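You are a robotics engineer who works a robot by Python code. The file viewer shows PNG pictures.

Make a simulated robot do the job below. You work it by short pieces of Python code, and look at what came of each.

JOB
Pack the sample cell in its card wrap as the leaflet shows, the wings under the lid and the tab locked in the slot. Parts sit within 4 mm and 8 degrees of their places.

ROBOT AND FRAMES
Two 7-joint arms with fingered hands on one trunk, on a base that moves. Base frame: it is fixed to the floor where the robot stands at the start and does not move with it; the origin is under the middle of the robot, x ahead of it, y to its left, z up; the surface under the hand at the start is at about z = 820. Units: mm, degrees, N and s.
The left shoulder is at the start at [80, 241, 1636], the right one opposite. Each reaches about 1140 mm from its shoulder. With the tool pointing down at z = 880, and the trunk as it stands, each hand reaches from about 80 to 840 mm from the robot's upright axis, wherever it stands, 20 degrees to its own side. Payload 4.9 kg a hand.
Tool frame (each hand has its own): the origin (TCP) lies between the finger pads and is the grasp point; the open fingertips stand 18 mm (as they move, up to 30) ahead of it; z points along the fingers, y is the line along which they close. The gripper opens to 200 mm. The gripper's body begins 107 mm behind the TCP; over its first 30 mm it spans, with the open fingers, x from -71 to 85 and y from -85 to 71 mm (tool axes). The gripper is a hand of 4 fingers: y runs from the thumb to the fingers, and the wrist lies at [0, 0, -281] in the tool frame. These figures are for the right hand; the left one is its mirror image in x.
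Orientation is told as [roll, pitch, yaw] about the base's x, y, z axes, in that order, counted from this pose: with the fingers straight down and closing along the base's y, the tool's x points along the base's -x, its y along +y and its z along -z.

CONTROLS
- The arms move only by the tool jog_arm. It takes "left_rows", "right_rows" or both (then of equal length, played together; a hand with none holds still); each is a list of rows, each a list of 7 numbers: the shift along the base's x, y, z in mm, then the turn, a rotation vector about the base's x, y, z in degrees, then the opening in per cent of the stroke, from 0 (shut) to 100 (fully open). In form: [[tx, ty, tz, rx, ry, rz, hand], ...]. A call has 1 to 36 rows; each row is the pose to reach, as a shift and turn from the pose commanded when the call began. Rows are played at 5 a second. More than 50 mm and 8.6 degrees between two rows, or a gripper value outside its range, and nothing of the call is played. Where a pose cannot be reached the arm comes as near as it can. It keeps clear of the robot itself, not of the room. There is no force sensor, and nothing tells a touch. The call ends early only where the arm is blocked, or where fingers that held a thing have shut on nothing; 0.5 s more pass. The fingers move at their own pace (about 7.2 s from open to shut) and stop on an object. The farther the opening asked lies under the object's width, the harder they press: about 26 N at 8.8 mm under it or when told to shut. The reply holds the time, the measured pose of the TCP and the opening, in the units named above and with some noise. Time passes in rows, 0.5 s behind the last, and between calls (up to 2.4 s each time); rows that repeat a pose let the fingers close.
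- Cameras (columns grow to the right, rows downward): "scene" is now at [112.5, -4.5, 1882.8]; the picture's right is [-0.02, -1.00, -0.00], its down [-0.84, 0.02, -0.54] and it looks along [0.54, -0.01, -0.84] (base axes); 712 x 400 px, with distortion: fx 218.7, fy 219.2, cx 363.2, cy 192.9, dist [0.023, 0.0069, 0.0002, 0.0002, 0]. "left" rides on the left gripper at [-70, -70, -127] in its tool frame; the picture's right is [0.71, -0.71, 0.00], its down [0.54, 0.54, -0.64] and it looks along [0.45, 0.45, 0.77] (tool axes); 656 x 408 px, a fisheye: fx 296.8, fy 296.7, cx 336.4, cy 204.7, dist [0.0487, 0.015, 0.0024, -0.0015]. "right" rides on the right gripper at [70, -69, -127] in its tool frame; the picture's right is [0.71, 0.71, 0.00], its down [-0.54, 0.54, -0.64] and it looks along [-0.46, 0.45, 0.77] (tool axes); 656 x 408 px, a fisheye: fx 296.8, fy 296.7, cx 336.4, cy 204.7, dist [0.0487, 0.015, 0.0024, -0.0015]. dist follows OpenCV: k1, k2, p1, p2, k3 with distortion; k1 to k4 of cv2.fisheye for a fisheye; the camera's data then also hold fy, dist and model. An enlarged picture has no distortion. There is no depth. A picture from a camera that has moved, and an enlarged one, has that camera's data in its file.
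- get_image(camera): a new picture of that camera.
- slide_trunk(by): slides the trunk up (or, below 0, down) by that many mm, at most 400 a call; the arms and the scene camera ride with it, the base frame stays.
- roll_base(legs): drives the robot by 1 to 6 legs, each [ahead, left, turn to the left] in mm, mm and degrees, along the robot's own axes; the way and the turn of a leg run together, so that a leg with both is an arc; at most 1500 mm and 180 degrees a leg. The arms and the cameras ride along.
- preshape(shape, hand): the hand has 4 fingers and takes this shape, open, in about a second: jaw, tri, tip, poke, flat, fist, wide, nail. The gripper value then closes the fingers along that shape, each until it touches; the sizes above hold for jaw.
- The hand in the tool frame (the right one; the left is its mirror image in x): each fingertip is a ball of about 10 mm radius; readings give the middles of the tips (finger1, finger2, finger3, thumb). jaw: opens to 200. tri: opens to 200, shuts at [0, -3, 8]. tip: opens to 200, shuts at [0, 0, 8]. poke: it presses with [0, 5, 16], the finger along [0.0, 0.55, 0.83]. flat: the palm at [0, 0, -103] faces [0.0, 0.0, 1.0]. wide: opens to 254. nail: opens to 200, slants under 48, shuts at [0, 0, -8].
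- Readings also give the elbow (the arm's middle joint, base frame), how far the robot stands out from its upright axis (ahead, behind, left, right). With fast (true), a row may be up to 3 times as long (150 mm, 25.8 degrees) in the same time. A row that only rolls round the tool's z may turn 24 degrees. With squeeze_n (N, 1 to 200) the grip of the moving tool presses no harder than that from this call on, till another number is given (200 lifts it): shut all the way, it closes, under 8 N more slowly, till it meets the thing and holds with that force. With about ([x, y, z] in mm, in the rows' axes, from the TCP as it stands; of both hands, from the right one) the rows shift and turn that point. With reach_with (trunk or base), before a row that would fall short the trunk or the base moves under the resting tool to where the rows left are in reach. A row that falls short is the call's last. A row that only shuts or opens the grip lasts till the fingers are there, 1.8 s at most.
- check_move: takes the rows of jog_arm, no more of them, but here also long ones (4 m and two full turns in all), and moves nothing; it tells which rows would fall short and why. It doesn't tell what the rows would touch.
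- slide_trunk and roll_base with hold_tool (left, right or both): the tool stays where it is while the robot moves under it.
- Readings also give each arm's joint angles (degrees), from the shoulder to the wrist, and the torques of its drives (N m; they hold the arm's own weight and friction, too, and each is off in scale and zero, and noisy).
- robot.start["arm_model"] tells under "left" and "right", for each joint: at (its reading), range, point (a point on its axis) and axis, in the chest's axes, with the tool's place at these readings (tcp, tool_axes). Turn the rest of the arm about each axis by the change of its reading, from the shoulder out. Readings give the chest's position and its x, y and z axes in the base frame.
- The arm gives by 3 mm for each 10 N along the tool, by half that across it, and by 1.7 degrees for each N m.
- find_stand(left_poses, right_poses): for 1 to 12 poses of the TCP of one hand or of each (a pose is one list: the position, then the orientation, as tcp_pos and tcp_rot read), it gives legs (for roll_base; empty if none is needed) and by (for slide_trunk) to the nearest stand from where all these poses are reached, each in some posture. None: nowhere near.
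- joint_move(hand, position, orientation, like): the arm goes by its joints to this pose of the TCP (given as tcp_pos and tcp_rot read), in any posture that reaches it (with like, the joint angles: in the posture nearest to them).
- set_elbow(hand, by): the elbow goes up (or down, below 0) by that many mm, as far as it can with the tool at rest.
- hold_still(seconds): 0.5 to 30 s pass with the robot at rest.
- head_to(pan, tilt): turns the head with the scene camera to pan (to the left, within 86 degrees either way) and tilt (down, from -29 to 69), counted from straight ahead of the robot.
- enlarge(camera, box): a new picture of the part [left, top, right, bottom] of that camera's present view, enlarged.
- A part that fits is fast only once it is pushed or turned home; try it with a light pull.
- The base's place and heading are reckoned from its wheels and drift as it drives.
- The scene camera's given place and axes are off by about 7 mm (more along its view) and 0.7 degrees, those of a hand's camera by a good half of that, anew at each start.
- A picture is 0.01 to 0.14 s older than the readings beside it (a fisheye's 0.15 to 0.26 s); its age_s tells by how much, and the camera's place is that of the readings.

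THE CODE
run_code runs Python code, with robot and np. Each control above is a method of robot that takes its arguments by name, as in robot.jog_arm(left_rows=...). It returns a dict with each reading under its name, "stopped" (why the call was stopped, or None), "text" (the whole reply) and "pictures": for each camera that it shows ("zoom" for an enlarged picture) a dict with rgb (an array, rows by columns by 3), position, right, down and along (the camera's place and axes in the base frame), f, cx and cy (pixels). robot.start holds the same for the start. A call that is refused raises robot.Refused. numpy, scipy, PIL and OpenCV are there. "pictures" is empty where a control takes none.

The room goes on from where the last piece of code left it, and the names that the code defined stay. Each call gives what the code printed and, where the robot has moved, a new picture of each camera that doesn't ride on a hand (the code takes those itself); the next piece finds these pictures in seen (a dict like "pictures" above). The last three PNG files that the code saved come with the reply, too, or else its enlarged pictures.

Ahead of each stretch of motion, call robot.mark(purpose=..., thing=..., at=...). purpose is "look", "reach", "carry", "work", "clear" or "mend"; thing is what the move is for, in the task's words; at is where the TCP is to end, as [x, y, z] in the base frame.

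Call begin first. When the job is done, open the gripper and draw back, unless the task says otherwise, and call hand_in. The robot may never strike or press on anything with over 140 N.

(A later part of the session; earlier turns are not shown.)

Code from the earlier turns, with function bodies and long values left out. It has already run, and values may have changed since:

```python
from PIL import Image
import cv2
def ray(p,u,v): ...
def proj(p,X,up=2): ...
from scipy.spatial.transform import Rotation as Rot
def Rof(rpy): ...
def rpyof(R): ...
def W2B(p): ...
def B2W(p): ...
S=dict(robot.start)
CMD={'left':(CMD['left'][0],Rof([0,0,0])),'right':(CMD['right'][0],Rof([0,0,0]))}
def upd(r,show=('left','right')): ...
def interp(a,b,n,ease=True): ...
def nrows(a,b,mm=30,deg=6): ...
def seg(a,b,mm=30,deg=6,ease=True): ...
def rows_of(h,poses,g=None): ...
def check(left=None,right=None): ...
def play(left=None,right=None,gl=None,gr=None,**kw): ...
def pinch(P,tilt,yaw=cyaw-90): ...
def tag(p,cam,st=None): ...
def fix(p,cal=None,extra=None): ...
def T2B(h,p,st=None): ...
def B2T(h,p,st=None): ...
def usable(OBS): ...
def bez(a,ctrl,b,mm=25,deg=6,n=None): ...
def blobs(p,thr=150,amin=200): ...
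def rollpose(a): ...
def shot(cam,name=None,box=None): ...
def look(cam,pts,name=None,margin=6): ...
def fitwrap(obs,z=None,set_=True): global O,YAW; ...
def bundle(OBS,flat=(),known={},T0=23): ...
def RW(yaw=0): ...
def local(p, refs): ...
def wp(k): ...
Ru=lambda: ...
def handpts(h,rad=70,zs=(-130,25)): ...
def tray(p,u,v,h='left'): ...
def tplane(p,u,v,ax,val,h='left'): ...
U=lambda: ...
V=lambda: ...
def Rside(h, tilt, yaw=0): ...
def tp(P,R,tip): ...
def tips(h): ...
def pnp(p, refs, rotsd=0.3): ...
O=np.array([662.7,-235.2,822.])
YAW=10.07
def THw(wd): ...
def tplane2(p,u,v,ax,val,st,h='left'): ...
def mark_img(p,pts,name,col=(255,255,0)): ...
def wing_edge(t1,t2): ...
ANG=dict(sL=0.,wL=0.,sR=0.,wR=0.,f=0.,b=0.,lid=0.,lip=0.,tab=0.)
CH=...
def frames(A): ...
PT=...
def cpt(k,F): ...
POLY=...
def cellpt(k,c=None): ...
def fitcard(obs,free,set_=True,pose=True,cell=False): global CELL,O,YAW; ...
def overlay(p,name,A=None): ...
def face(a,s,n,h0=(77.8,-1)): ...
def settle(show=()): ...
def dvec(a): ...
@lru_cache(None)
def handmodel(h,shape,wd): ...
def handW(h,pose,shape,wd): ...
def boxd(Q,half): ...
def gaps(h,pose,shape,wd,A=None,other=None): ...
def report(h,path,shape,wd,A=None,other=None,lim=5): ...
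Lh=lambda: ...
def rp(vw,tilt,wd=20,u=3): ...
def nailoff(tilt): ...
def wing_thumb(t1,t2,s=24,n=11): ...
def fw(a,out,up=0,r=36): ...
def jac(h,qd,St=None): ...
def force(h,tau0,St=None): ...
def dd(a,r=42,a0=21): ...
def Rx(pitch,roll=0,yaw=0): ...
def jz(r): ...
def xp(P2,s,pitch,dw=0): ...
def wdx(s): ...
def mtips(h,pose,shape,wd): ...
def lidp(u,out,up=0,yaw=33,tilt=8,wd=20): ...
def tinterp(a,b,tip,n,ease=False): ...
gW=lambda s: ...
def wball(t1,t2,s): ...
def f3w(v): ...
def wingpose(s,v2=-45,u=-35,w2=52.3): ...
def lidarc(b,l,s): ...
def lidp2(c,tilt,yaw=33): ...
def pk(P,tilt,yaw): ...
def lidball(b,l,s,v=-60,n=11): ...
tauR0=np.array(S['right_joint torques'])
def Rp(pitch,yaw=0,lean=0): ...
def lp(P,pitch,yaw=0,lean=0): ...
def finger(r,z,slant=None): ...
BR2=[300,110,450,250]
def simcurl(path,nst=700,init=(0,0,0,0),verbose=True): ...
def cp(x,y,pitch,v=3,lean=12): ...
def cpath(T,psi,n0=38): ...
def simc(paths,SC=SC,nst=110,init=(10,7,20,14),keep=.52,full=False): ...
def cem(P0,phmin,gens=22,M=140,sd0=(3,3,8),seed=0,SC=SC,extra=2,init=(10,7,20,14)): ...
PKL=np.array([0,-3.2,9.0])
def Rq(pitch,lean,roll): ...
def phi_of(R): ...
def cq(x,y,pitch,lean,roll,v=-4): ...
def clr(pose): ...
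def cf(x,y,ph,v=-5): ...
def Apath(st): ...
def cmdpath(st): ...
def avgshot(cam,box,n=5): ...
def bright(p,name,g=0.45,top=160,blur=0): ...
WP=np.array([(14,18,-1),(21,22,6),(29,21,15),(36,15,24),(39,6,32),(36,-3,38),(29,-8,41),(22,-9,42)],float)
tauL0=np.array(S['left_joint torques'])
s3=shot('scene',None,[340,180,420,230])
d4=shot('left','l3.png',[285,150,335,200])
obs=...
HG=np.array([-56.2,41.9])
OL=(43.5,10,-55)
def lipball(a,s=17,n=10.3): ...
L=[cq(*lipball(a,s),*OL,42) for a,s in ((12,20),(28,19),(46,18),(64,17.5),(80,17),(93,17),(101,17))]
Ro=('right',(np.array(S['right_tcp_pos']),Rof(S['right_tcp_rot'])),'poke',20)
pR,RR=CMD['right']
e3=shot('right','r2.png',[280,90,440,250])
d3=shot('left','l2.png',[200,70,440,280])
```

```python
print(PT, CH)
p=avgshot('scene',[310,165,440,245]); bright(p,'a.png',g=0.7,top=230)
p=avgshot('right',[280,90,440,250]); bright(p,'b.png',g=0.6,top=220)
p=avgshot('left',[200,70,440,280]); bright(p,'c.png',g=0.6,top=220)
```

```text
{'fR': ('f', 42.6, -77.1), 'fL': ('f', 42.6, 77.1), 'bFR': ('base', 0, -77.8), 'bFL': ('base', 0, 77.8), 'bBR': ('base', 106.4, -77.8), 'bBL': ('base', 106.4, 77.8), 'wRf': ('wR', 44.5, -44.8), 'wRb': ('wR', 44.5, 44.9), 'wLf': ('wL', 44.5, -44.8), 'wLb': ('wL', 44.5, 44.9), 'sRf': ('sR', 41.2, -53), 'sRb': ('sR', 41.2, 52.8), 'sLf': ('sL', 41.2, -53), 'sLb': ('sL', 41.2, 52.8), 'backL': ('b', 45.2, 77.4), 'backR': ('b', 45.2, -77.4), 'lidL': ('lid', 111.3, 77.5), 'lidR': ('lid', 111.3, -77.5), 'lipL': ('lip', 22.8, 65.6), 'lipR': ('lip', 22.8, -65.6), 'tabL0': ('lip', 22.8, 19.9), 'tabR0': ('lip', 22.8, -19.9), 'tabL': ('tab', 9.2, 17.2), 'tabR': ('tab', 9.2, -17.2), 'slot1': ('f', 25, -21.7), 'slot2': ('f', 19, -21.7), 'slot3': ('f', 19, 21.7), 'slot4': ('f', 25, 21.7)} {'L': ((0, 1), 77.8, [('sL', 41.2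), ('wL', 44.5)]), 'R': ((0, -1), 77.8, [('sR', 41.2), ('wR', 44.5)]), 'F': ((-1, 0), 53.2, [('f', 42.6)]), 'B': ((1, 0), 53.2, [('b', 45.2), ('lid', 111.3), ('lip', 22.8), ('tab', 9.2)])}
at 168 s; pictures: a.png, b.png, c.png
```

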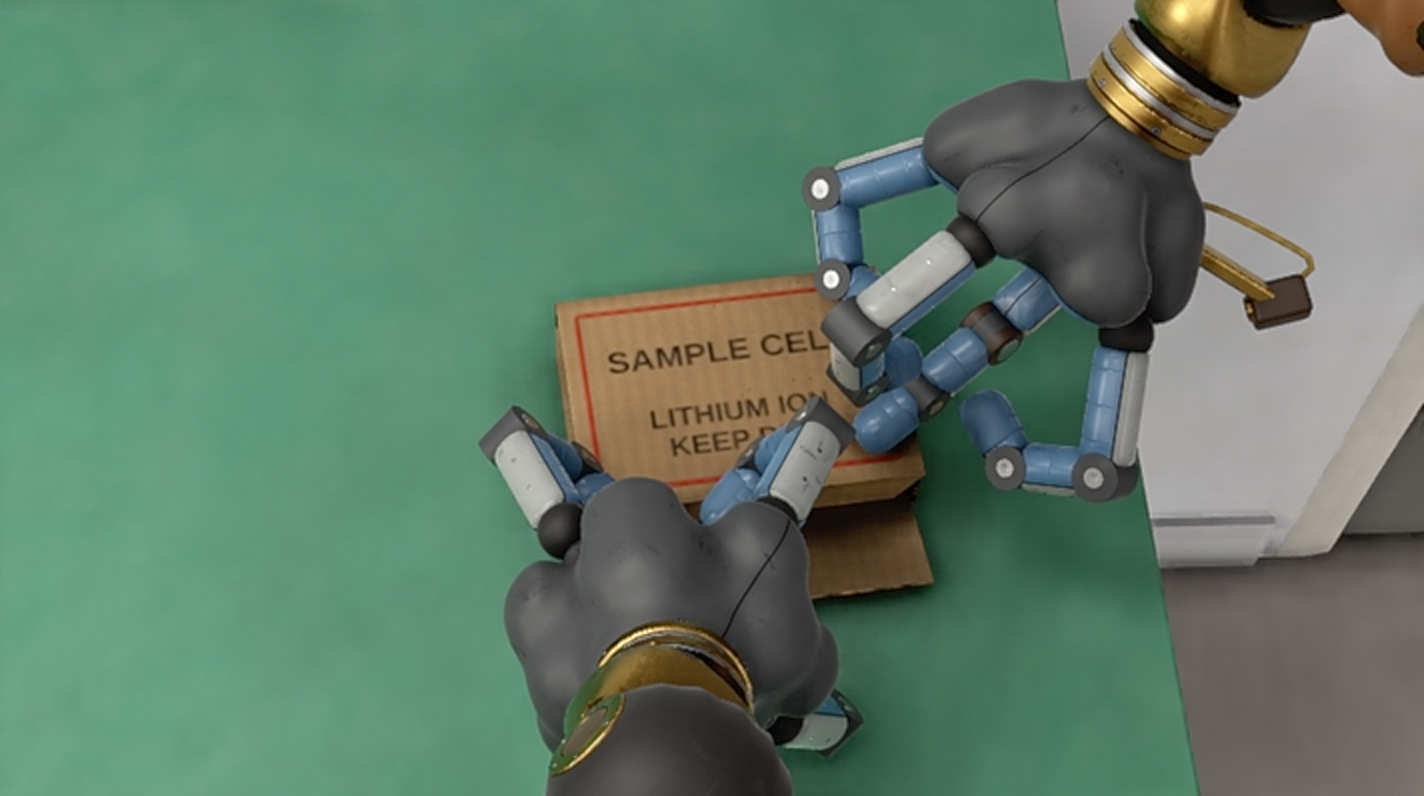

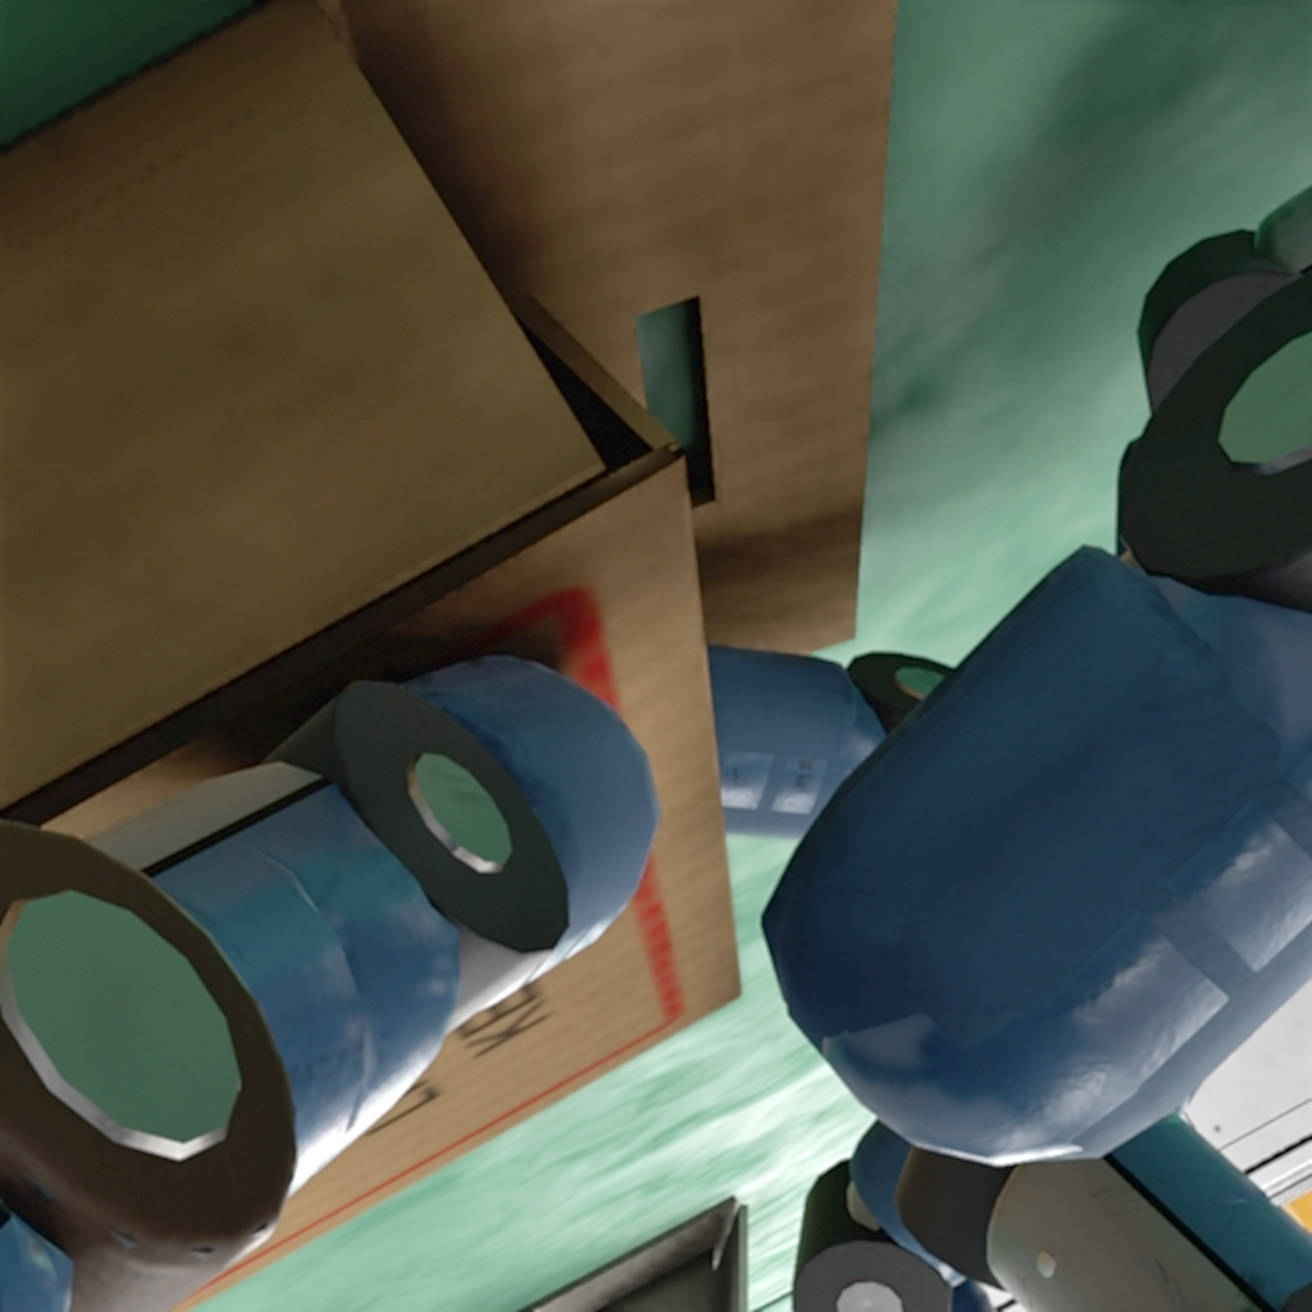

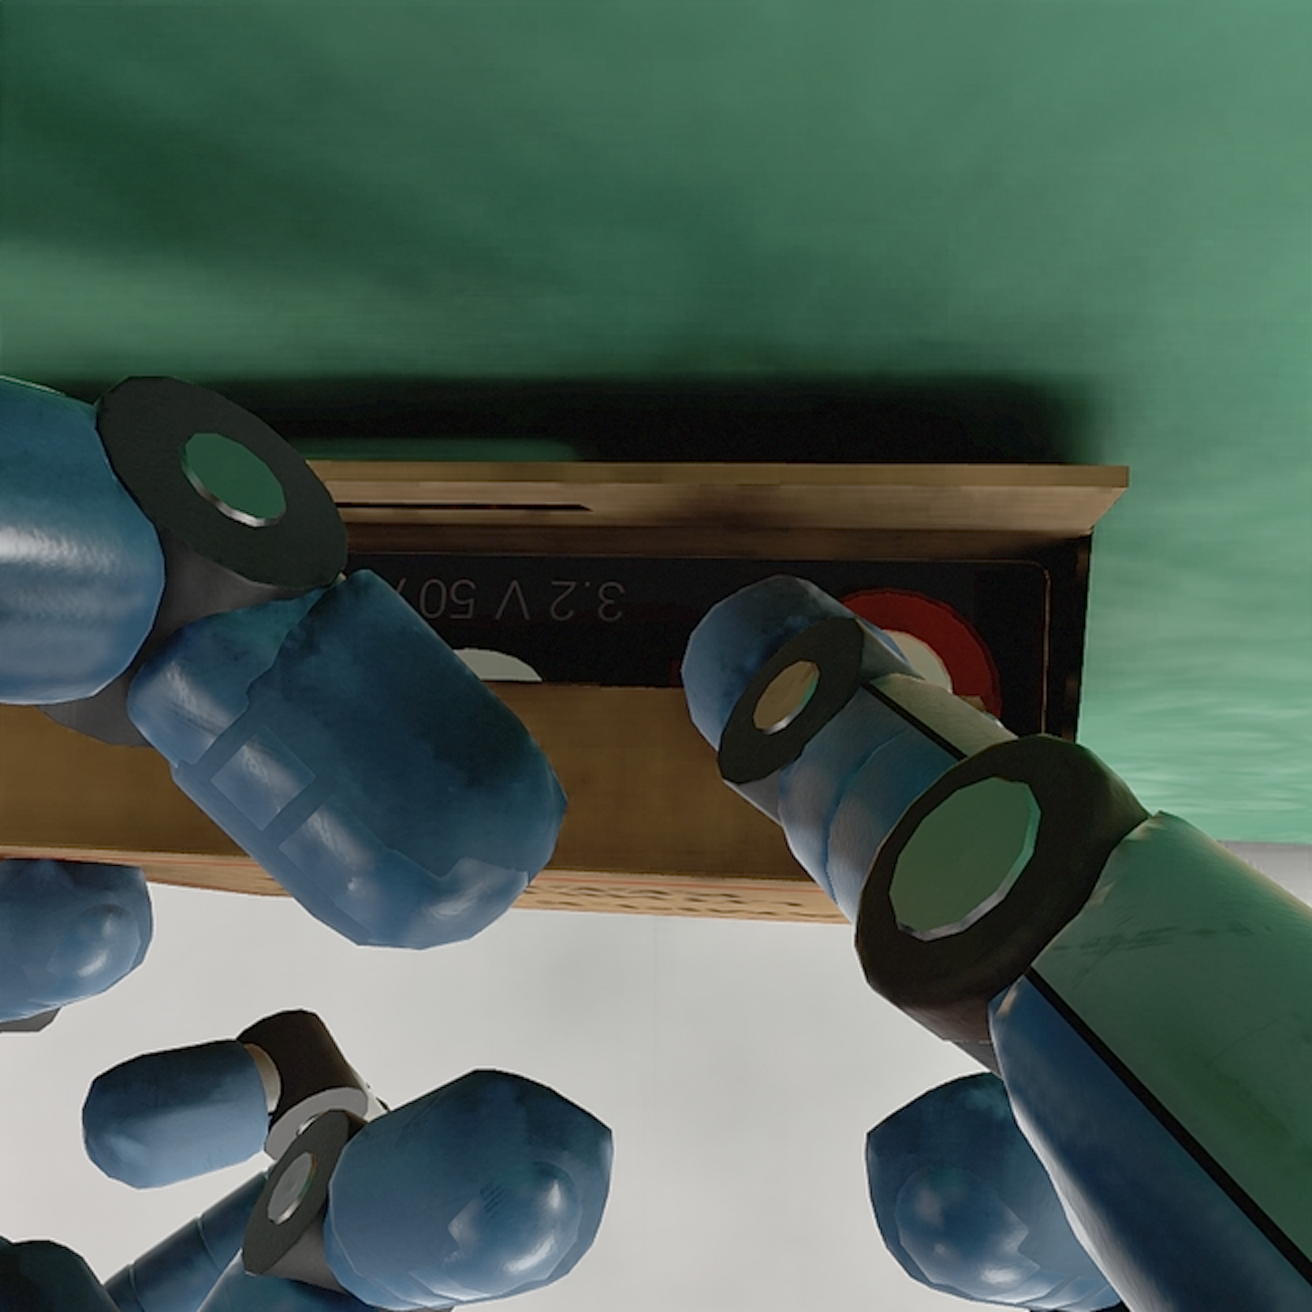

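```python
def lb(u,w,pitch,lean,roll,v): return tp([u,v,w],Rq(pitch,lean,roll),PKL)
def AA(**k):
    A=dict(ANG); A.update(k); return A
Rdown=('right',pk([-37,-57,52],41,28),'poke',20)
Rup=('right',pk(lidball(89,77,92,-57),42,28),'poke',20)
print(lidball(89,77,92,-57), tips('right'), tips('left'))
def mingap(pose,A,other,skip=(('th.tip','f'),('th.dist','f'),('th.tip','table'),('th.dist','table'))):
    g=gaps('left',pose,'poke',20,A,other); g={k:v for k,v in g.items() if k not in skip and not(k[0] in('th.tip','th.dist') and k[1] in('cell','base','sL','wL'))}
    k=min(g,key=g.get); return round(g[k],1),k
stages=[('low',-106,8.5,AA(lip=52,f=10.5),Rdown),('42',-94.5,24.5,AA(lip=52,f=42),Rdown),('42up',-94.5,24.5,AA(lip=52,f=42,lid=77,b=89),Rup),('87up',-65,22,AA(lip=52,f=87,lid=77,b=89),Rup),('87dn',-65,10,AA(lip=52,f=87,lid=90,b=90),Rdown)]
for nm,u,w,A,oth in stages:
    print(nm)
    for roll in(-55,-30,0):
        print('  roll',roll,[(p_,)+mingap(lb(u,w,p_,10,roll,45),A,oth) for p_ in(25,35,45,55)])
for p_ in(25,35,45,55): print([phi_of(Rq(p_,10,r)) for r in(-55,-30,0)])
```

```text
[-32.6 -57.   77.1] [array([ -51.2, -100.8,   85. ]), array([-33.5, -62.1, 107.8]), array([  9.7, -69.2,  85.4]), array([-37.1, -57.6,  51.9])] [array([-116.8,   22.4,   43. ]), array([-80.7,  20.3,  76. ]), array([-75. ,  68.1,  74.4]), array([-64.5,  42.7,  19.3])]
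low
  roll -55 [(25, 16.8, (np.str_('f3.dist'), 'lid')), (35, 11.5, (np.str_('f1.dist'), 'table')), (45, 0.6, (np.str_('f1.mid'), 'table')), (55, -12.9, (np.str_('f1.mid'), 'table'))]
  roll -30 [(25, 20.3, (np.str_('th.mid'), 'table')), (35, 16.3, (np.str_('th.mid'), 'table')), (45, 11.6, (np.str_('th.mid'), 'table')), (55, -1.0, (np.str_('cam'), 'table'))]
  roll 0 [(25, 17.2, (np.str_('f2.dist'), 'lid')), (35, 16.4, (np.str_('th.mid'), 'table')), (45, 11.6, (np.str_('th.mid'), 'table')), (55, 6.3, (np.str_('th.mid'), 'table'))]
42
  roll -55 [(25, 12.7, (np.str_('th.tip'), 'lip')), (35, 13.4, (np.str_('th.tip'), 'lip')), (45, 14.2, (np.str_('th.tip'), 'lip')), (55, 3.1, (np.str_('f1.mid'), 'table'))]
  roll -30 [(25, 11.4, (np.str_('th.tip'), 'lip')), (35, 12.4, (np.str_('th.tip'), 'lip')), (45, 13.3, (np.str_('th.tip'), 'lip')), (55, 14.2, (np.str_('th.tip'), 'lip'))]
  roll 0 [(25, 10.8, (np.str_('th.tip'), 'lip')), (35, 11.8, (np.str_('th.tip'), 'lip')), (45, 12.8, (np.str_('th.tip'), 'lip')), (55, 13.9, (np.str_('th.tip'), 'lip'))]
42up
  roll -55 [(25, 4.0, (np.str_('f3.dist'), 'lid')), (35, 12.9, (np.str_('f3.dist'), 'lip')), (45, 16.6, (np.str_('f1.mid'), 'table')), (55, 3.1, (np.str_('f1.mid'), 'table'))]
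  roll -30 [(25, 5.9, (np.str_('f2.dist'), 'lip')), (35, 15.8, (np.str_('f2.dist'), 'lip')), (45, 24.2, (np.str_('th.tip'), 'lip')), (55, 15.0, (np.str_('cam'), 'table'))]
  roll 0 [(25, 1.9, (np.str_('f2.dist'), 'lid')), (35, 11.2, (np.str_('f2.dist'), 'lip')), (45, 21.5, (np.str_('f2.dist'), 'lip')), (55, 22.3, (np.str_('th.mid'), 'table'))]
87up
  roll -55 [(25, -10.1, (np.str_('f3.dist'), 'lid')), (35, -6.4, (np.str_('f3.dist'), 'lid')), (45, 0.4, (np.str_('f3.dist'), 'lid')), (55, 0.6, (np.str_('f1.mid'), 'table'))]
  roll -30 [(25, -4.4, (np.str_('f2.tip'), 'lid')), (35, -0.4, (np.str_('f2.dist'), 'lip')), (45, 4.5, (np.str_('f3.tip'), 'lip')), (55, 9.8, (np.str_('f3.dist'), 'lip'))]
  roll 0 [(25, -5.2, (np.str_('f2.tip'), 'lid')), (35, -2.1, (np.str_('f2.dist'), 'lid')), (45, 3.3, (np.str_('f2.dist'), 'lip')), (55, 9.0, (np.str_('f2.dist'), 'lip'))]
87dn
  roll -55 [(25, -6.9, (np.str_('th.dist'), 'lip')), (35, -4.6, (np.str_('th.dist'), 'lip')), (45, -2.3, (np.str_('th.dist'), 'lip')), (55, -11.4, (np.str_('f1.mid'), 'table'))]
  roll -30 [(25, -6.2, (np.str_('th.dist'), 'lip')), (35, -4.2, (np.str_('th.dist'), 'lip')), (45, -1.8, (np.str_('th.dist'), 'lip')), (55, -0.9, (np.str_('th.dist'), 'lip'))]
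  roll 0 [(25, -6.2, (np.str_('th.dist'), 'lip')), (35, -4.1, (np.str_('th.dist'), 'lip')), (45, -1.7, (np.str_('th.dist'), 'lip')), (55, -0.9, (np.str_('th.dist'), 'lip'))]
[(np.float64(50.2), np.float64(33.4)), (np.float64(57.7), np.float64(21.5)), (np.float64(58.9), np.float64(5.2))]
[(np.float64(60.6), np.float64(32.0)), (np.float64(67.8), np.float64(20.0)), (np.float64(68.8), np.float64(3.6))]
[(np.float64(70.9), np.float64(30.5)), (np.float64(77.9), np.float64(18.3)), (np.float64(78.7), np.float64(2.0))]
[(np.float64(81.0), np.float64(28.8)), (np.float64(87.8), np.float64(16.6)), (np.float64(88.6), np.float64(0.3))]
at 168 s; pictures: none, as the robot has not moved
```

```python
def lpath(keys,n):
    # keys: list of (u,w,pitch,lean,roll,v); smooth (pchip) through them, n rows
    from scipy.interpolate import PchipInterpolator
    K=np.array([k[1:] for k in keys],float); T=np.array([k[0] for k in keys],float)
    f=PchipInterpolator(T,K); return [lb(*f(t)) for t in np.linspace(T[0],T[-1],n+1)[1:]]
x,y=lipball(101,17); k0=(0,HG[0]-x,HG[1]-y,43.5,10,-55,42)
print(lb(*k0[1:])[0]-CMD['left'][0])
path=lpath([k0,(3,-80,27,41,10,-45,42),(6,-104,24,34,10,-27,44),(8,-110,14,31,10,-18,45),(9,-110,10,30,10,-15,45)],9)
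report('left',path,'poke',20,AA(lip=52),Rdown,lim=8)
fut=[lb(-94.5,24.5,55,10,-15,45),lb(-65,22,55,10,-15,45),lb(-65,12,55,10,-15,45),lb(-90,12,55,10,-15,45),lb(-90,30,55,10,-15,45),lb(-68,28,55,10,-15,30)]
if check(left=path+fut):
    robot.mark(purpose='reach',thing='front wall of the card wrap',at=[float(a) for a in path[-1][0]])
    play(left=path)
    print(tips('left'),tips('right'))
    p1=avgshot('scene',[310,165,440,245],3); bright(p1,'a.png',g=0.7,top=230)
    p2=avgshot('right',[280,90,440,250],3); bright(p2,'b.png',g=0.6,top=220)
    p3=avgshot('left',[180,50,440,280],3); bright(p3,'c.png',g=0.6,top=220)
```

```text
[0. 0. 0.]
left th.tip-lip -8.8@0; th.dist-lip -3.9@0; th.tip-f 4.4@8; th.tip-lid 5.2@0; th.tip-table 7.3@8; th.dist-lid 7.9@0; f2.mid-otherhand 11.7@0; f2.prox-otherhand 17.9@0
every row is in reach
left fingertips at the last pose, as now bent (base frame): [[553.0, -266.0, 878.0], [569.0, -230.0, 907.0], [544.0, -197.0, 881.0], [586.0, -225.0, 846.0]]
t 170.3 stopped: None
left pos [541.1, -222.1, 840.6] rot [31.4, -2.1, -87.0] w 0.1 err [ 1.5  0.5 -0.7]
  tips [[-35.0, -0.5, -39.2], [0.0, 33.8, -37.8], [34.4, 0.1, -38.8], [-0.5, -0.2, 8.5]]
  q [-18.7, -11.5, -20.6, 110.8, -19.0, -72.1, 33.1] tau [2.6, 4.83, 2.31, 14.45, -0.46, 1.51, -0.51] elbow [30.3, -18.9, 1050.6]
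[array([-138.1,   17.6,   53.1]), array([-100.9,   45.6,   68.4]), array([-121.9,   85.1,   50.5]), array([-106.3,   44.2,   11.3])] [array([ -51.2, -100.6,   85.1]), array([-33.6, -62. , 107.9]), array([  9.7, -69. ,  85.5]), array([-37.2, -57.4,  52. ])]
at 170 s; pictures: scene, a.png, b.png, c.png
```

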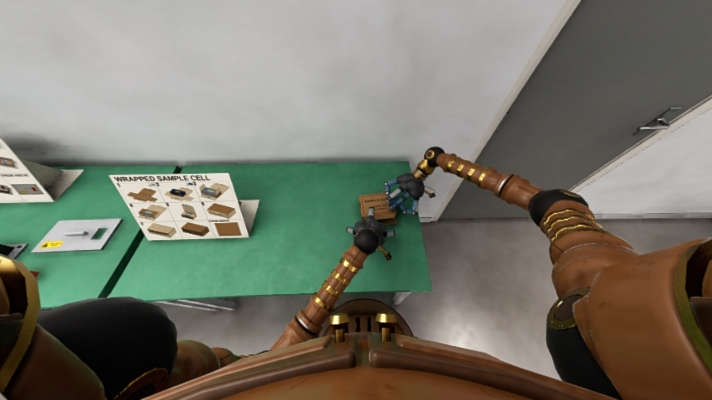

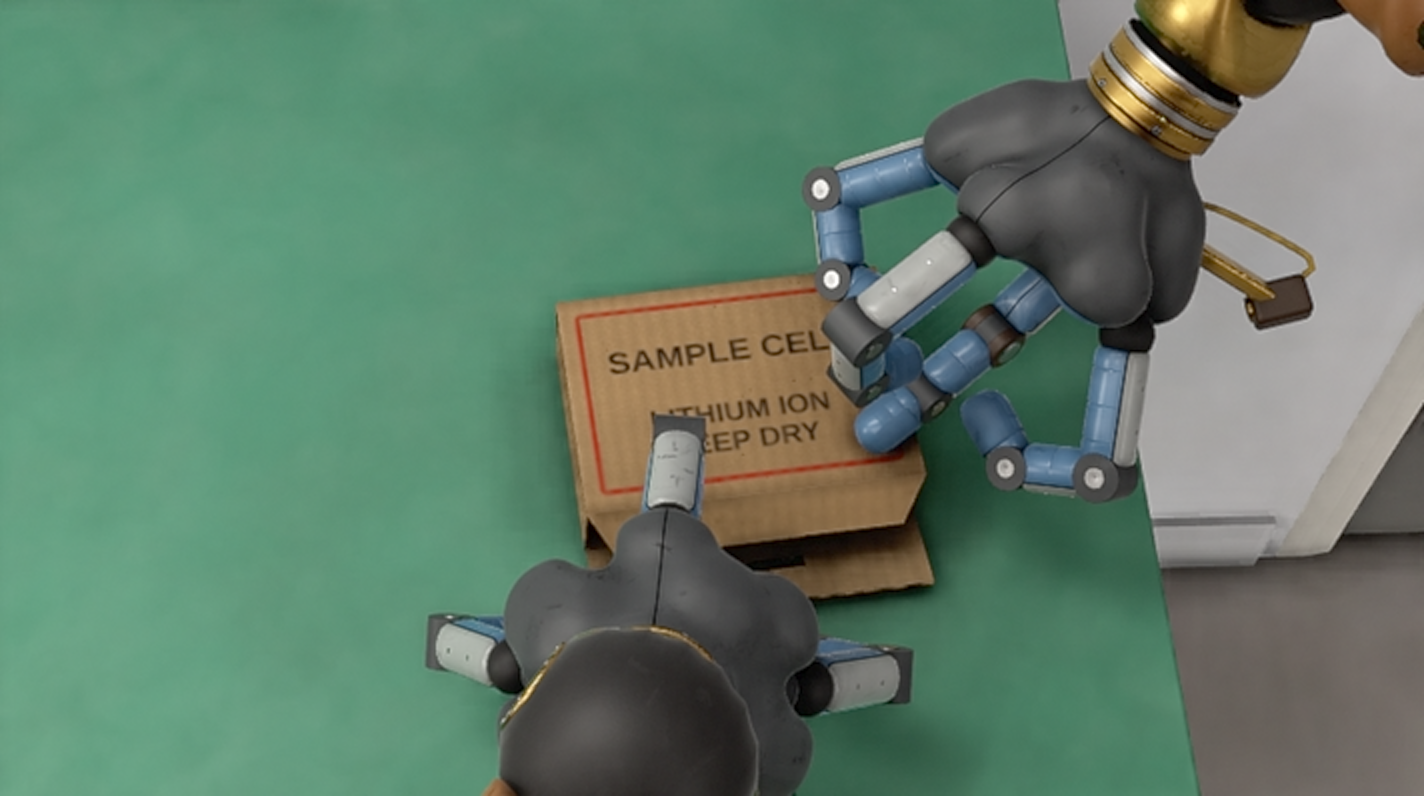

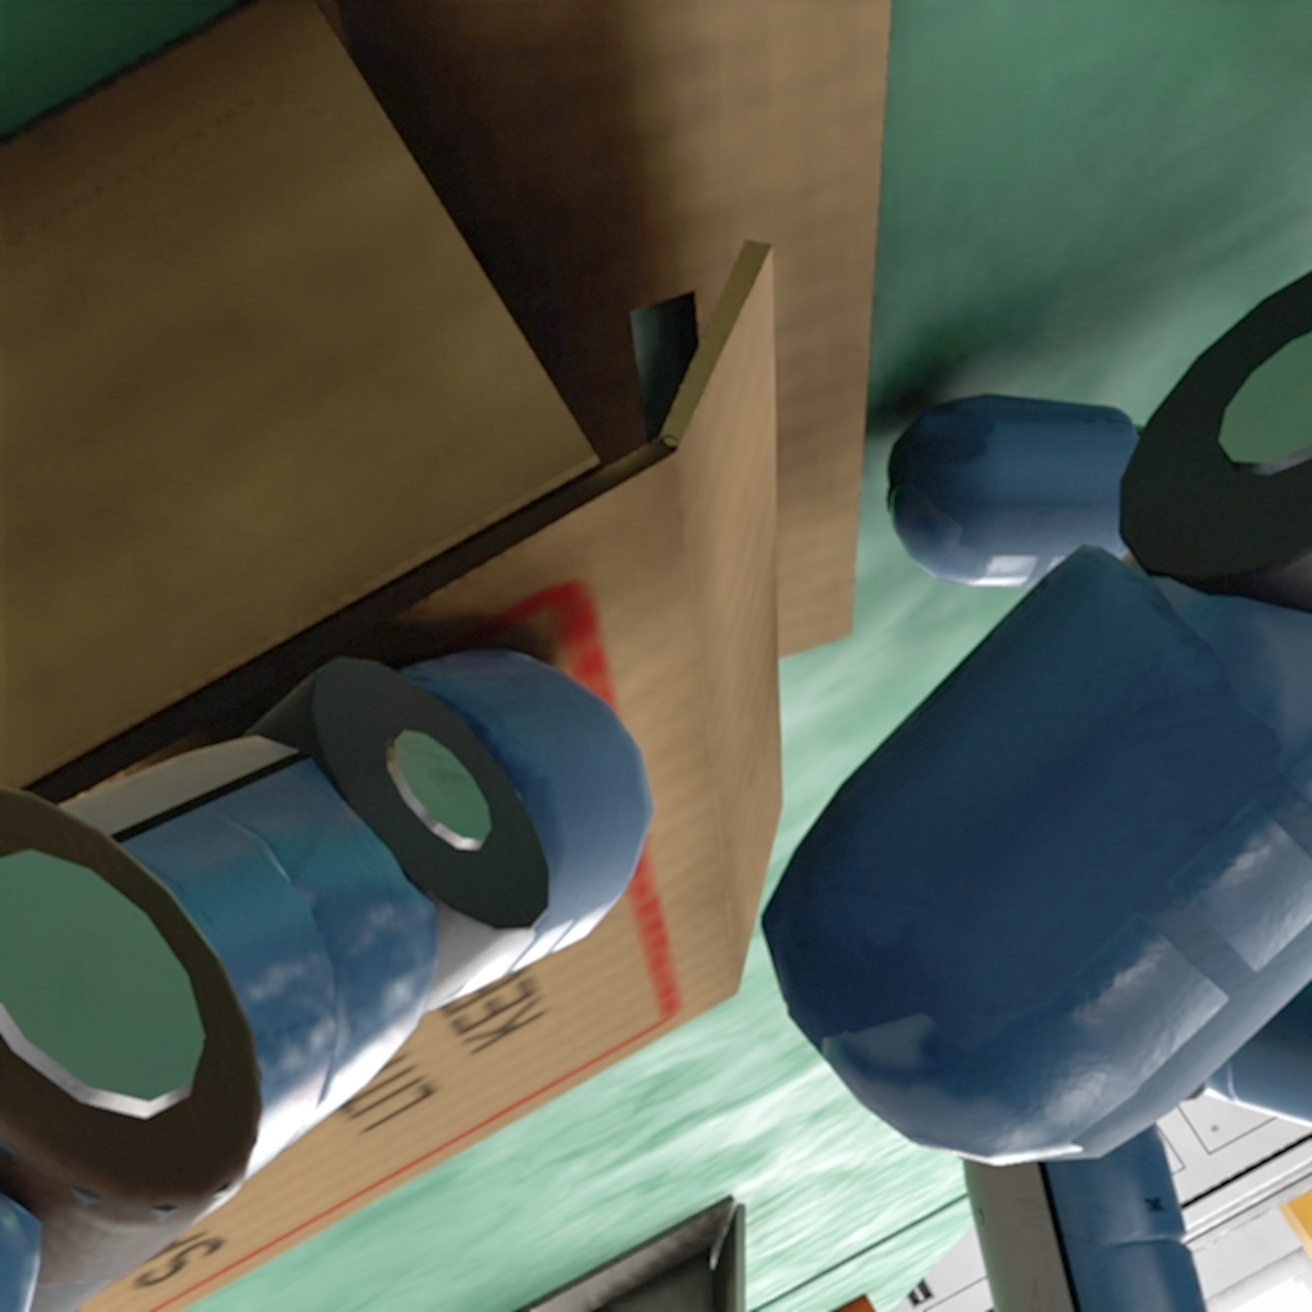

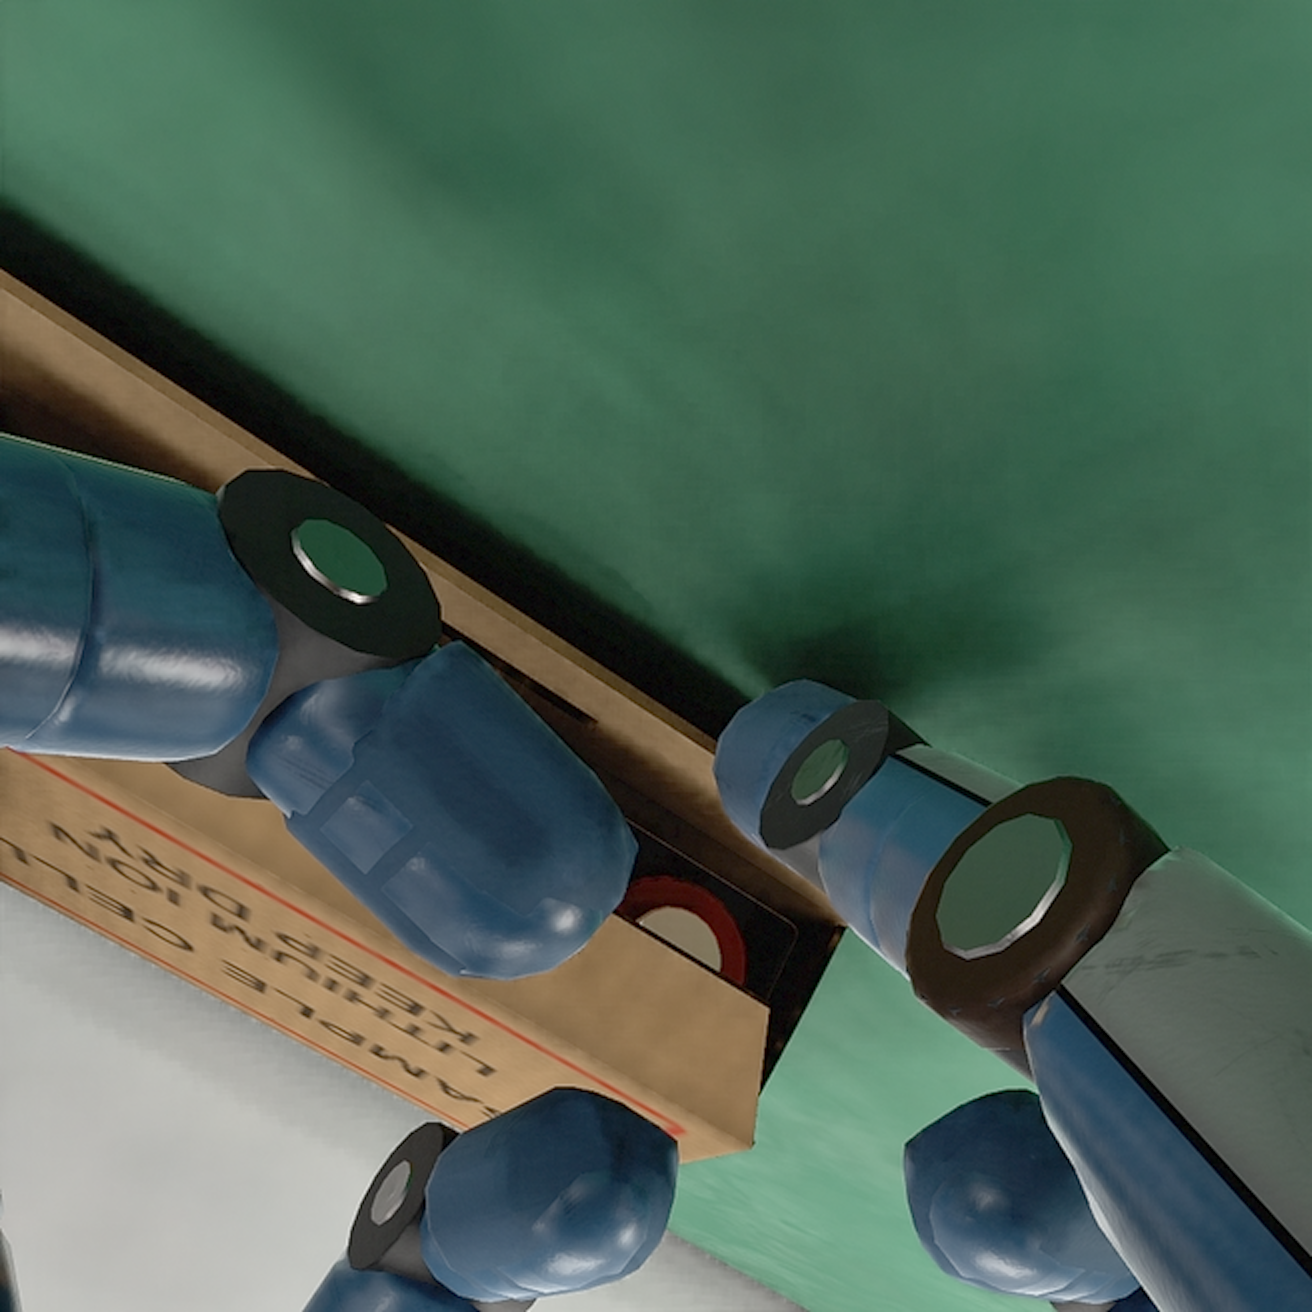

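```python
obs=[('lidL-',p1,(587,517)),('lidR-',p1,(924,476)),('lipR-',p1,(906,523)),('fR',p1,(932,584)),('backL-',p1,(556,304)),
('lidR.',p2,(671,442)),('lipR.',p2,(759,243)),('lipL-',p2,(781,808)),('lidL-',p2,(738,992)),('fL',p2,(850,633)),('slot1',p2,(693,292)),('slot2',p2,(630,312)),
('lipL-',p3,(769,1008)),('lidL-',p3,(754,1148))]
ANG['lip']=52
fitcard(obs,['f','b','lid','lip'],set_=False)
for p,uv in((p2,(984,490)),(p3,(800,765))):
    q=fix(p); o,d=ray(q,(uv[0]+.5)/2-.5,(uv[1]+.5)/2-.5); o=B2W(o); d=Ru().T@d; X=o+d*(44.2-o[1])/d[1]; print(o,X, 10/np.linalg.norm(X-o)*q['f']*2)
tauL0=np.array(S['left_joint torques'])
```

```text
pose d [0.4 0.5 0.2] cell [ 3.6  0.2 -0.3] {'f': (11.1, 1.0), 'b': (88.3, 0.4), 'lid': (92.3, 0.4), 'lip': (44.8, 0.9)} cam shifts {('scene', 170.3): array([-0.1, -0.5, -0.1]), ('right', 170.3): array([ 0.7,  2.1, -0.3]), ('left', 170.3): array([ 0.1,  1.3, -0.5])} worst lipR- 2.7
[ -28.3 -209.1  105. ] [-108.5   44.2   12.4] 80.58614914314403
[-246.7   12.5   91.5] [-114.6   44.2   14.4] 82.67390795692877
at 170 s; pictures: none, as the robot has not moved
```

```python
ANG.update(lip=45,f=11,b=88.3,lid=92.3)
PKL=np.array([-.5,-.2,8.5])
def lb(u,w,pitch,lean,roll,v): return tp([u-1.5,v,w+.7],Rq(pitch,lean,roll),PKL)
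def lcur(): 
    P=B2W(CMD['left'][0]+CMD['left'][1]@PKL); return P[0]+1.5,P[2]-.7,P[1]
u,w,v=lcur(); print(u,w,v)
path=[lb(-106.5,8.5,30,10,-15,v),lb(-105.5,7.3,30,10,-15,v),lb(-102.5,7.3,30,10,-15,v)]
robot.mark(purpose='reach',thing='front wall of the card wrap',at=[float(a) for a in path[-1][0]])
play(left=path)
print(tips('left')[3],force('left',tauL0))
p2=avgshot('right',[360,110,440,190],3); bright(p2,'b.png',g=0.6,top=220)
p3=avgshot('left',[280,130,390,230],3); bright(p3,'c.png',g=0.5,top=200)
```

```text
-106.35252302280759 11.308285375592321 44.07526626393849
t 171.4 stopped: None
left pos [544.9, -220.8, 837.0] rot [31.4, -2.1, -87.1] w 0.1 err [ 1.6  0.8 -0.3]
  tips [[-35.0, -0.5, -39.2], [0.0, 33.8, -37.8], [34.4, 0.1, -38.8], [-0.5, -0.2, 8.5]]
  q [-18.5, -11.2, -20.4, 110.0, -18.8, -71.5, 33.0] tau [2.71, 5.32, 2.86, 13.05, -0.57, 1.32, -0.58] elbow [32.4, -19.6, 1047.7]
[-102.2   44.4    7.7] (array([ 1.9, -0.4, -2.9]), array([-0.3,  0.7, -0. , -0.2, -0.1, -0.2, -0.1]))
at 171 s; pictures: scene, b.png, c.png
```

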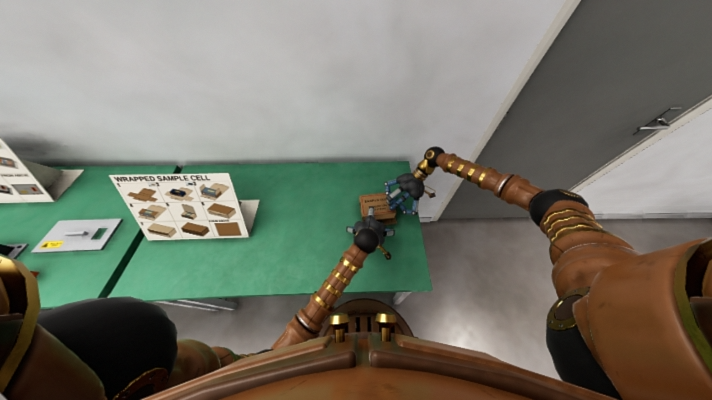

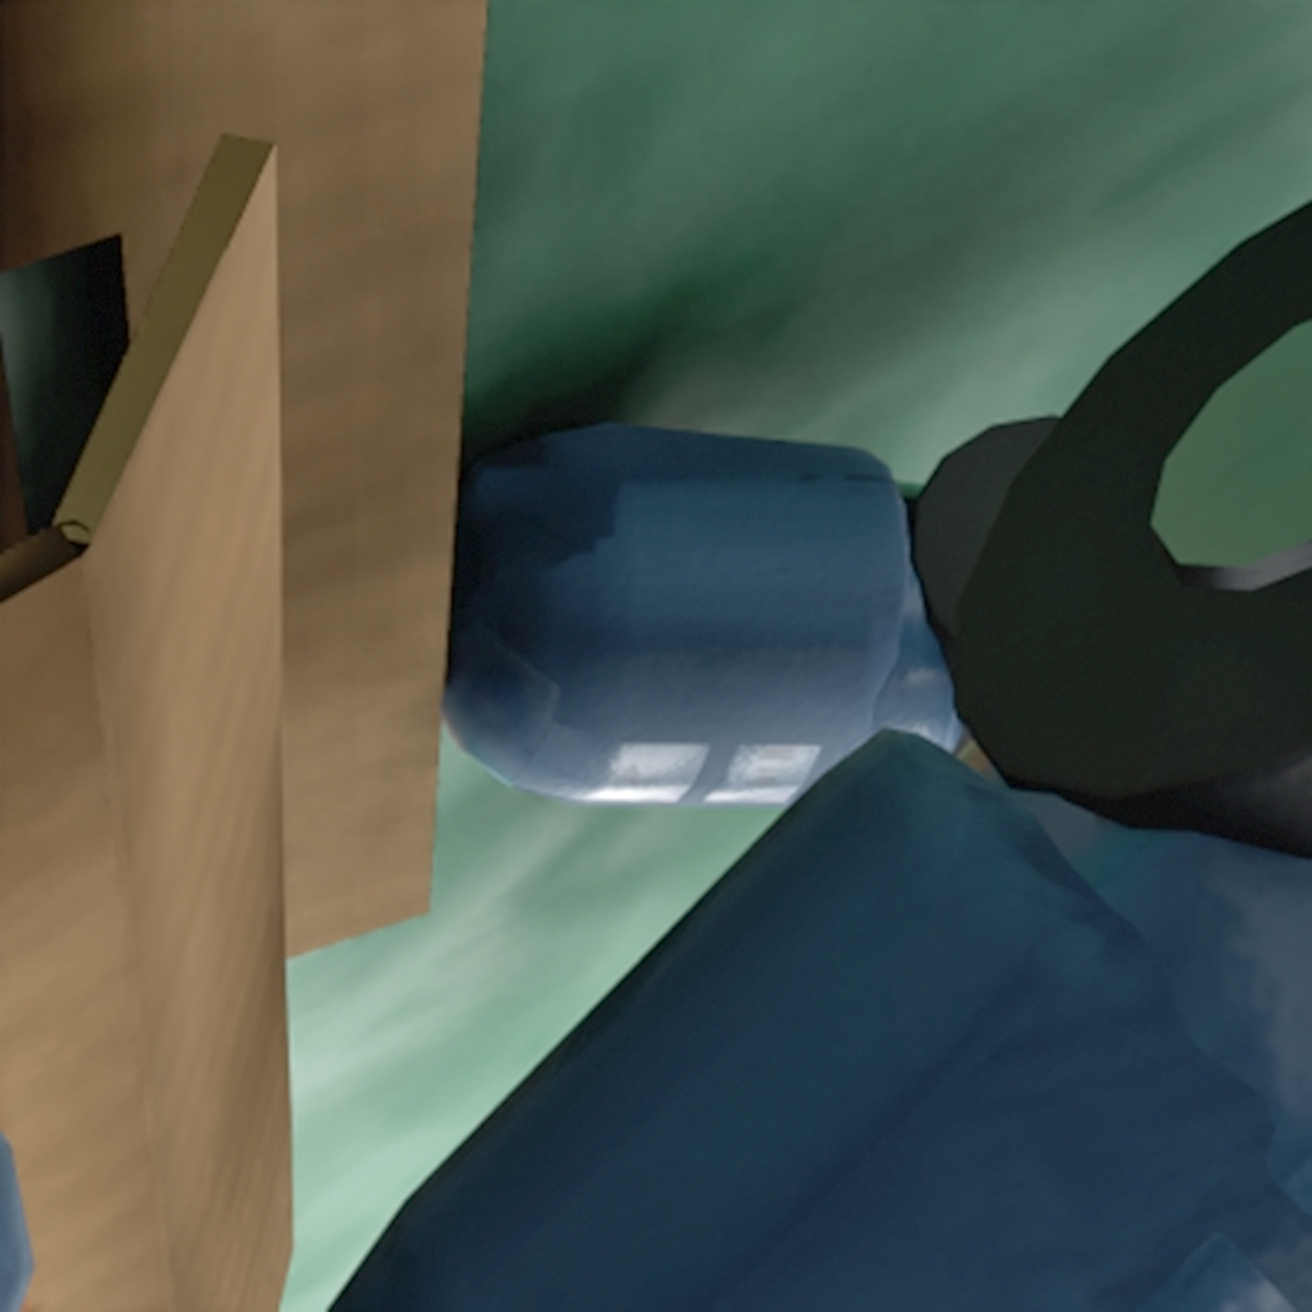

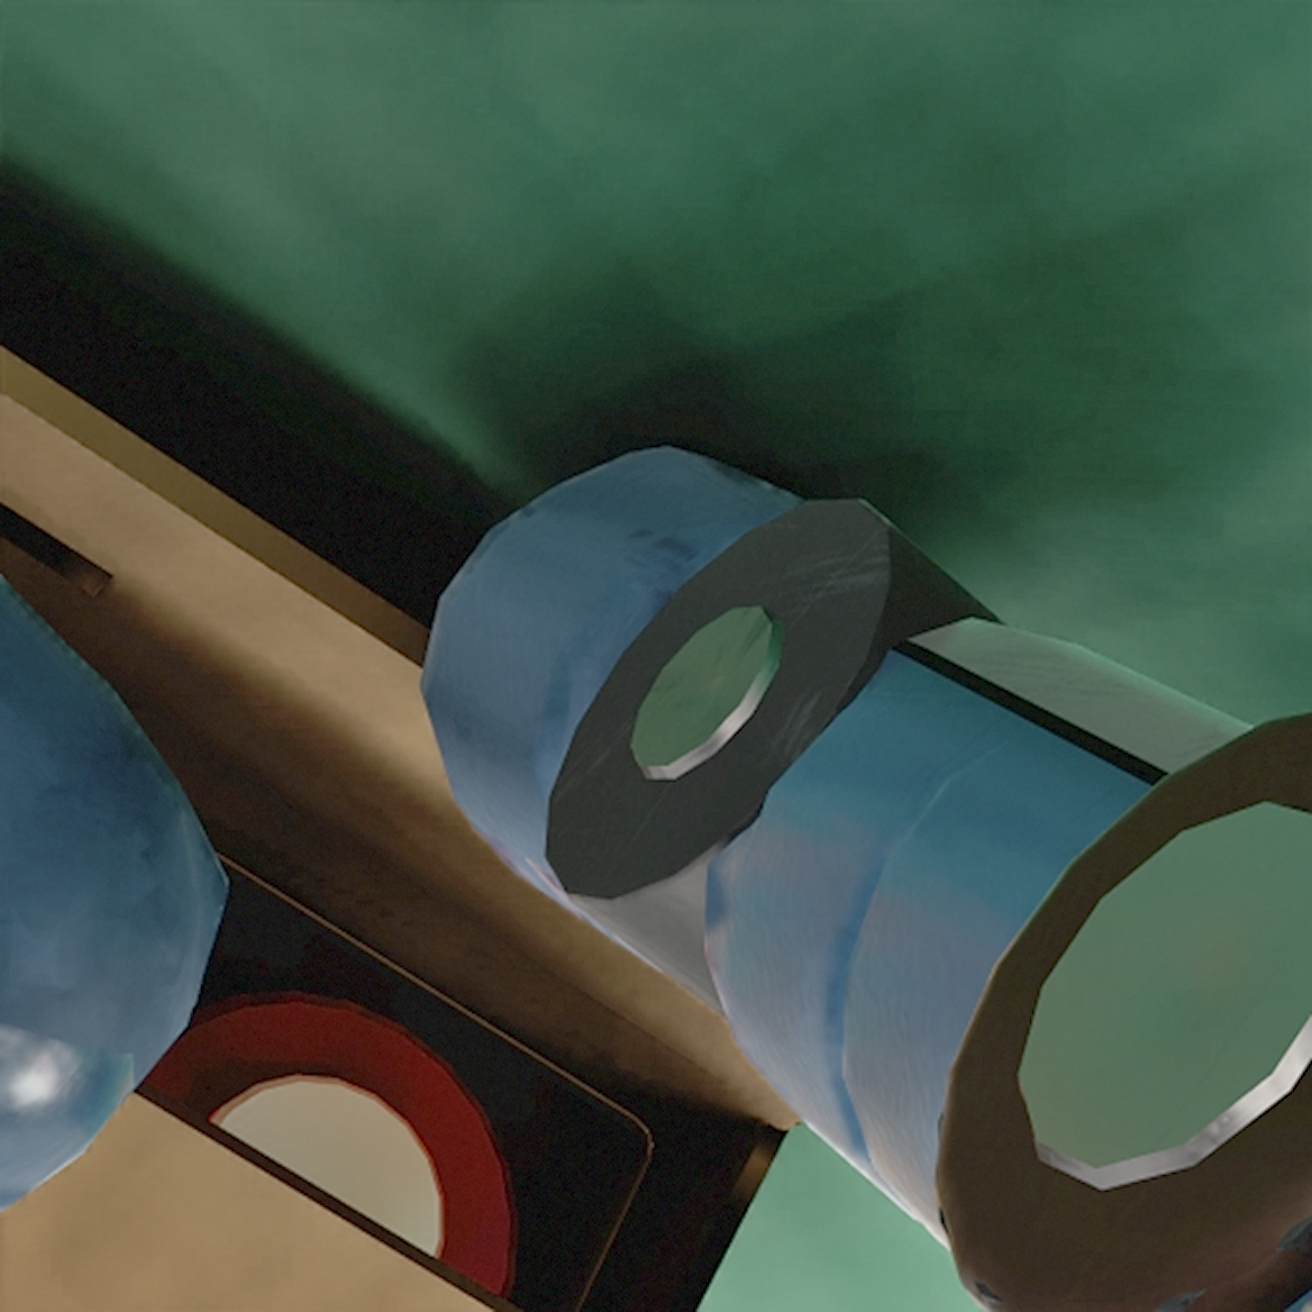

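```python
def atv(p,uv,v):
    q=fix(p); o,d=ray(q,(uv[0]+.5)/2-.5,(uv[1]+.5)/2-.5); o=B2W(o); d=Ru().T@d; return o+d*(v-o[1])/d[1]
print('fL before',atv(obs[9][1],(850,633),77.1),'now',atv(p2,(429,911),77.1))
print('slot1 before',atv(obs[9][1],(693,292),-21.7),'now',atv(p2,(121,235),-21.7))
print('lidR before',atv(obs[9][1],(671,442),-77.5),'now',atv(p2,(72,533),-77.5))
print('left cam edge top',atv(p3,(421,664),30),atv(p3,(0,393),0),'slot4',atv(p3,(112,576),21.7))
def circ(p,P,r,name,g=0.6,top=220):
    im=np.clip(255*(np.asarray(p['rgb'],float)/top)**g,0,255).astype('uint8'); im=cv2.resize(im,None,fx=2,fy=2,interpolation=cv2.INTER_CUBIC); q=fix(p); F=frames(ANG)
    for pl_ in POLY:
        Q=[cpt(k+'.',F) for k in pl_]; Q=[W2B(a+(b-a)*t) for a,b in zip(Q,Q[1:]+Q[:1]) for t in np.linspace(0,1,6)]
        cv2.polylines(im,[proj(q,Q).astype('int32')],True,(255,255,0),1,cv2.LINE_AA)
    X=W2B(P); c=proj(q,X)[0]; cv2.circle(im,(int(c[0]),int(c[1])),int(r/np.linalg.norm(X-q['position'])*q['f']*2),(255,0,0),1,cv2.LINE_AA); Image.fromarray(im).save(name)
circ(p2,tips('left')[3],10,'b.png'); circ(p3,tips('left')[3],10,'c.png')
```

```text
fL before [-93.4  77.1   8.7] now [-93.4  77.1   9.2]
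slot1 before [-75.8 -21.7   5.8] now [-76.  -21.7   6.1]
lidR before [-55.3 -77.5  43.7] now [-55.2 -77.5  43.9]
left cam edge top [-132.6   30.    28.3] [-1879.4    -0.    953.2] slot4 [-89.2  21.7  10.7]
at 171 s; pictures: b.png, c.png
```

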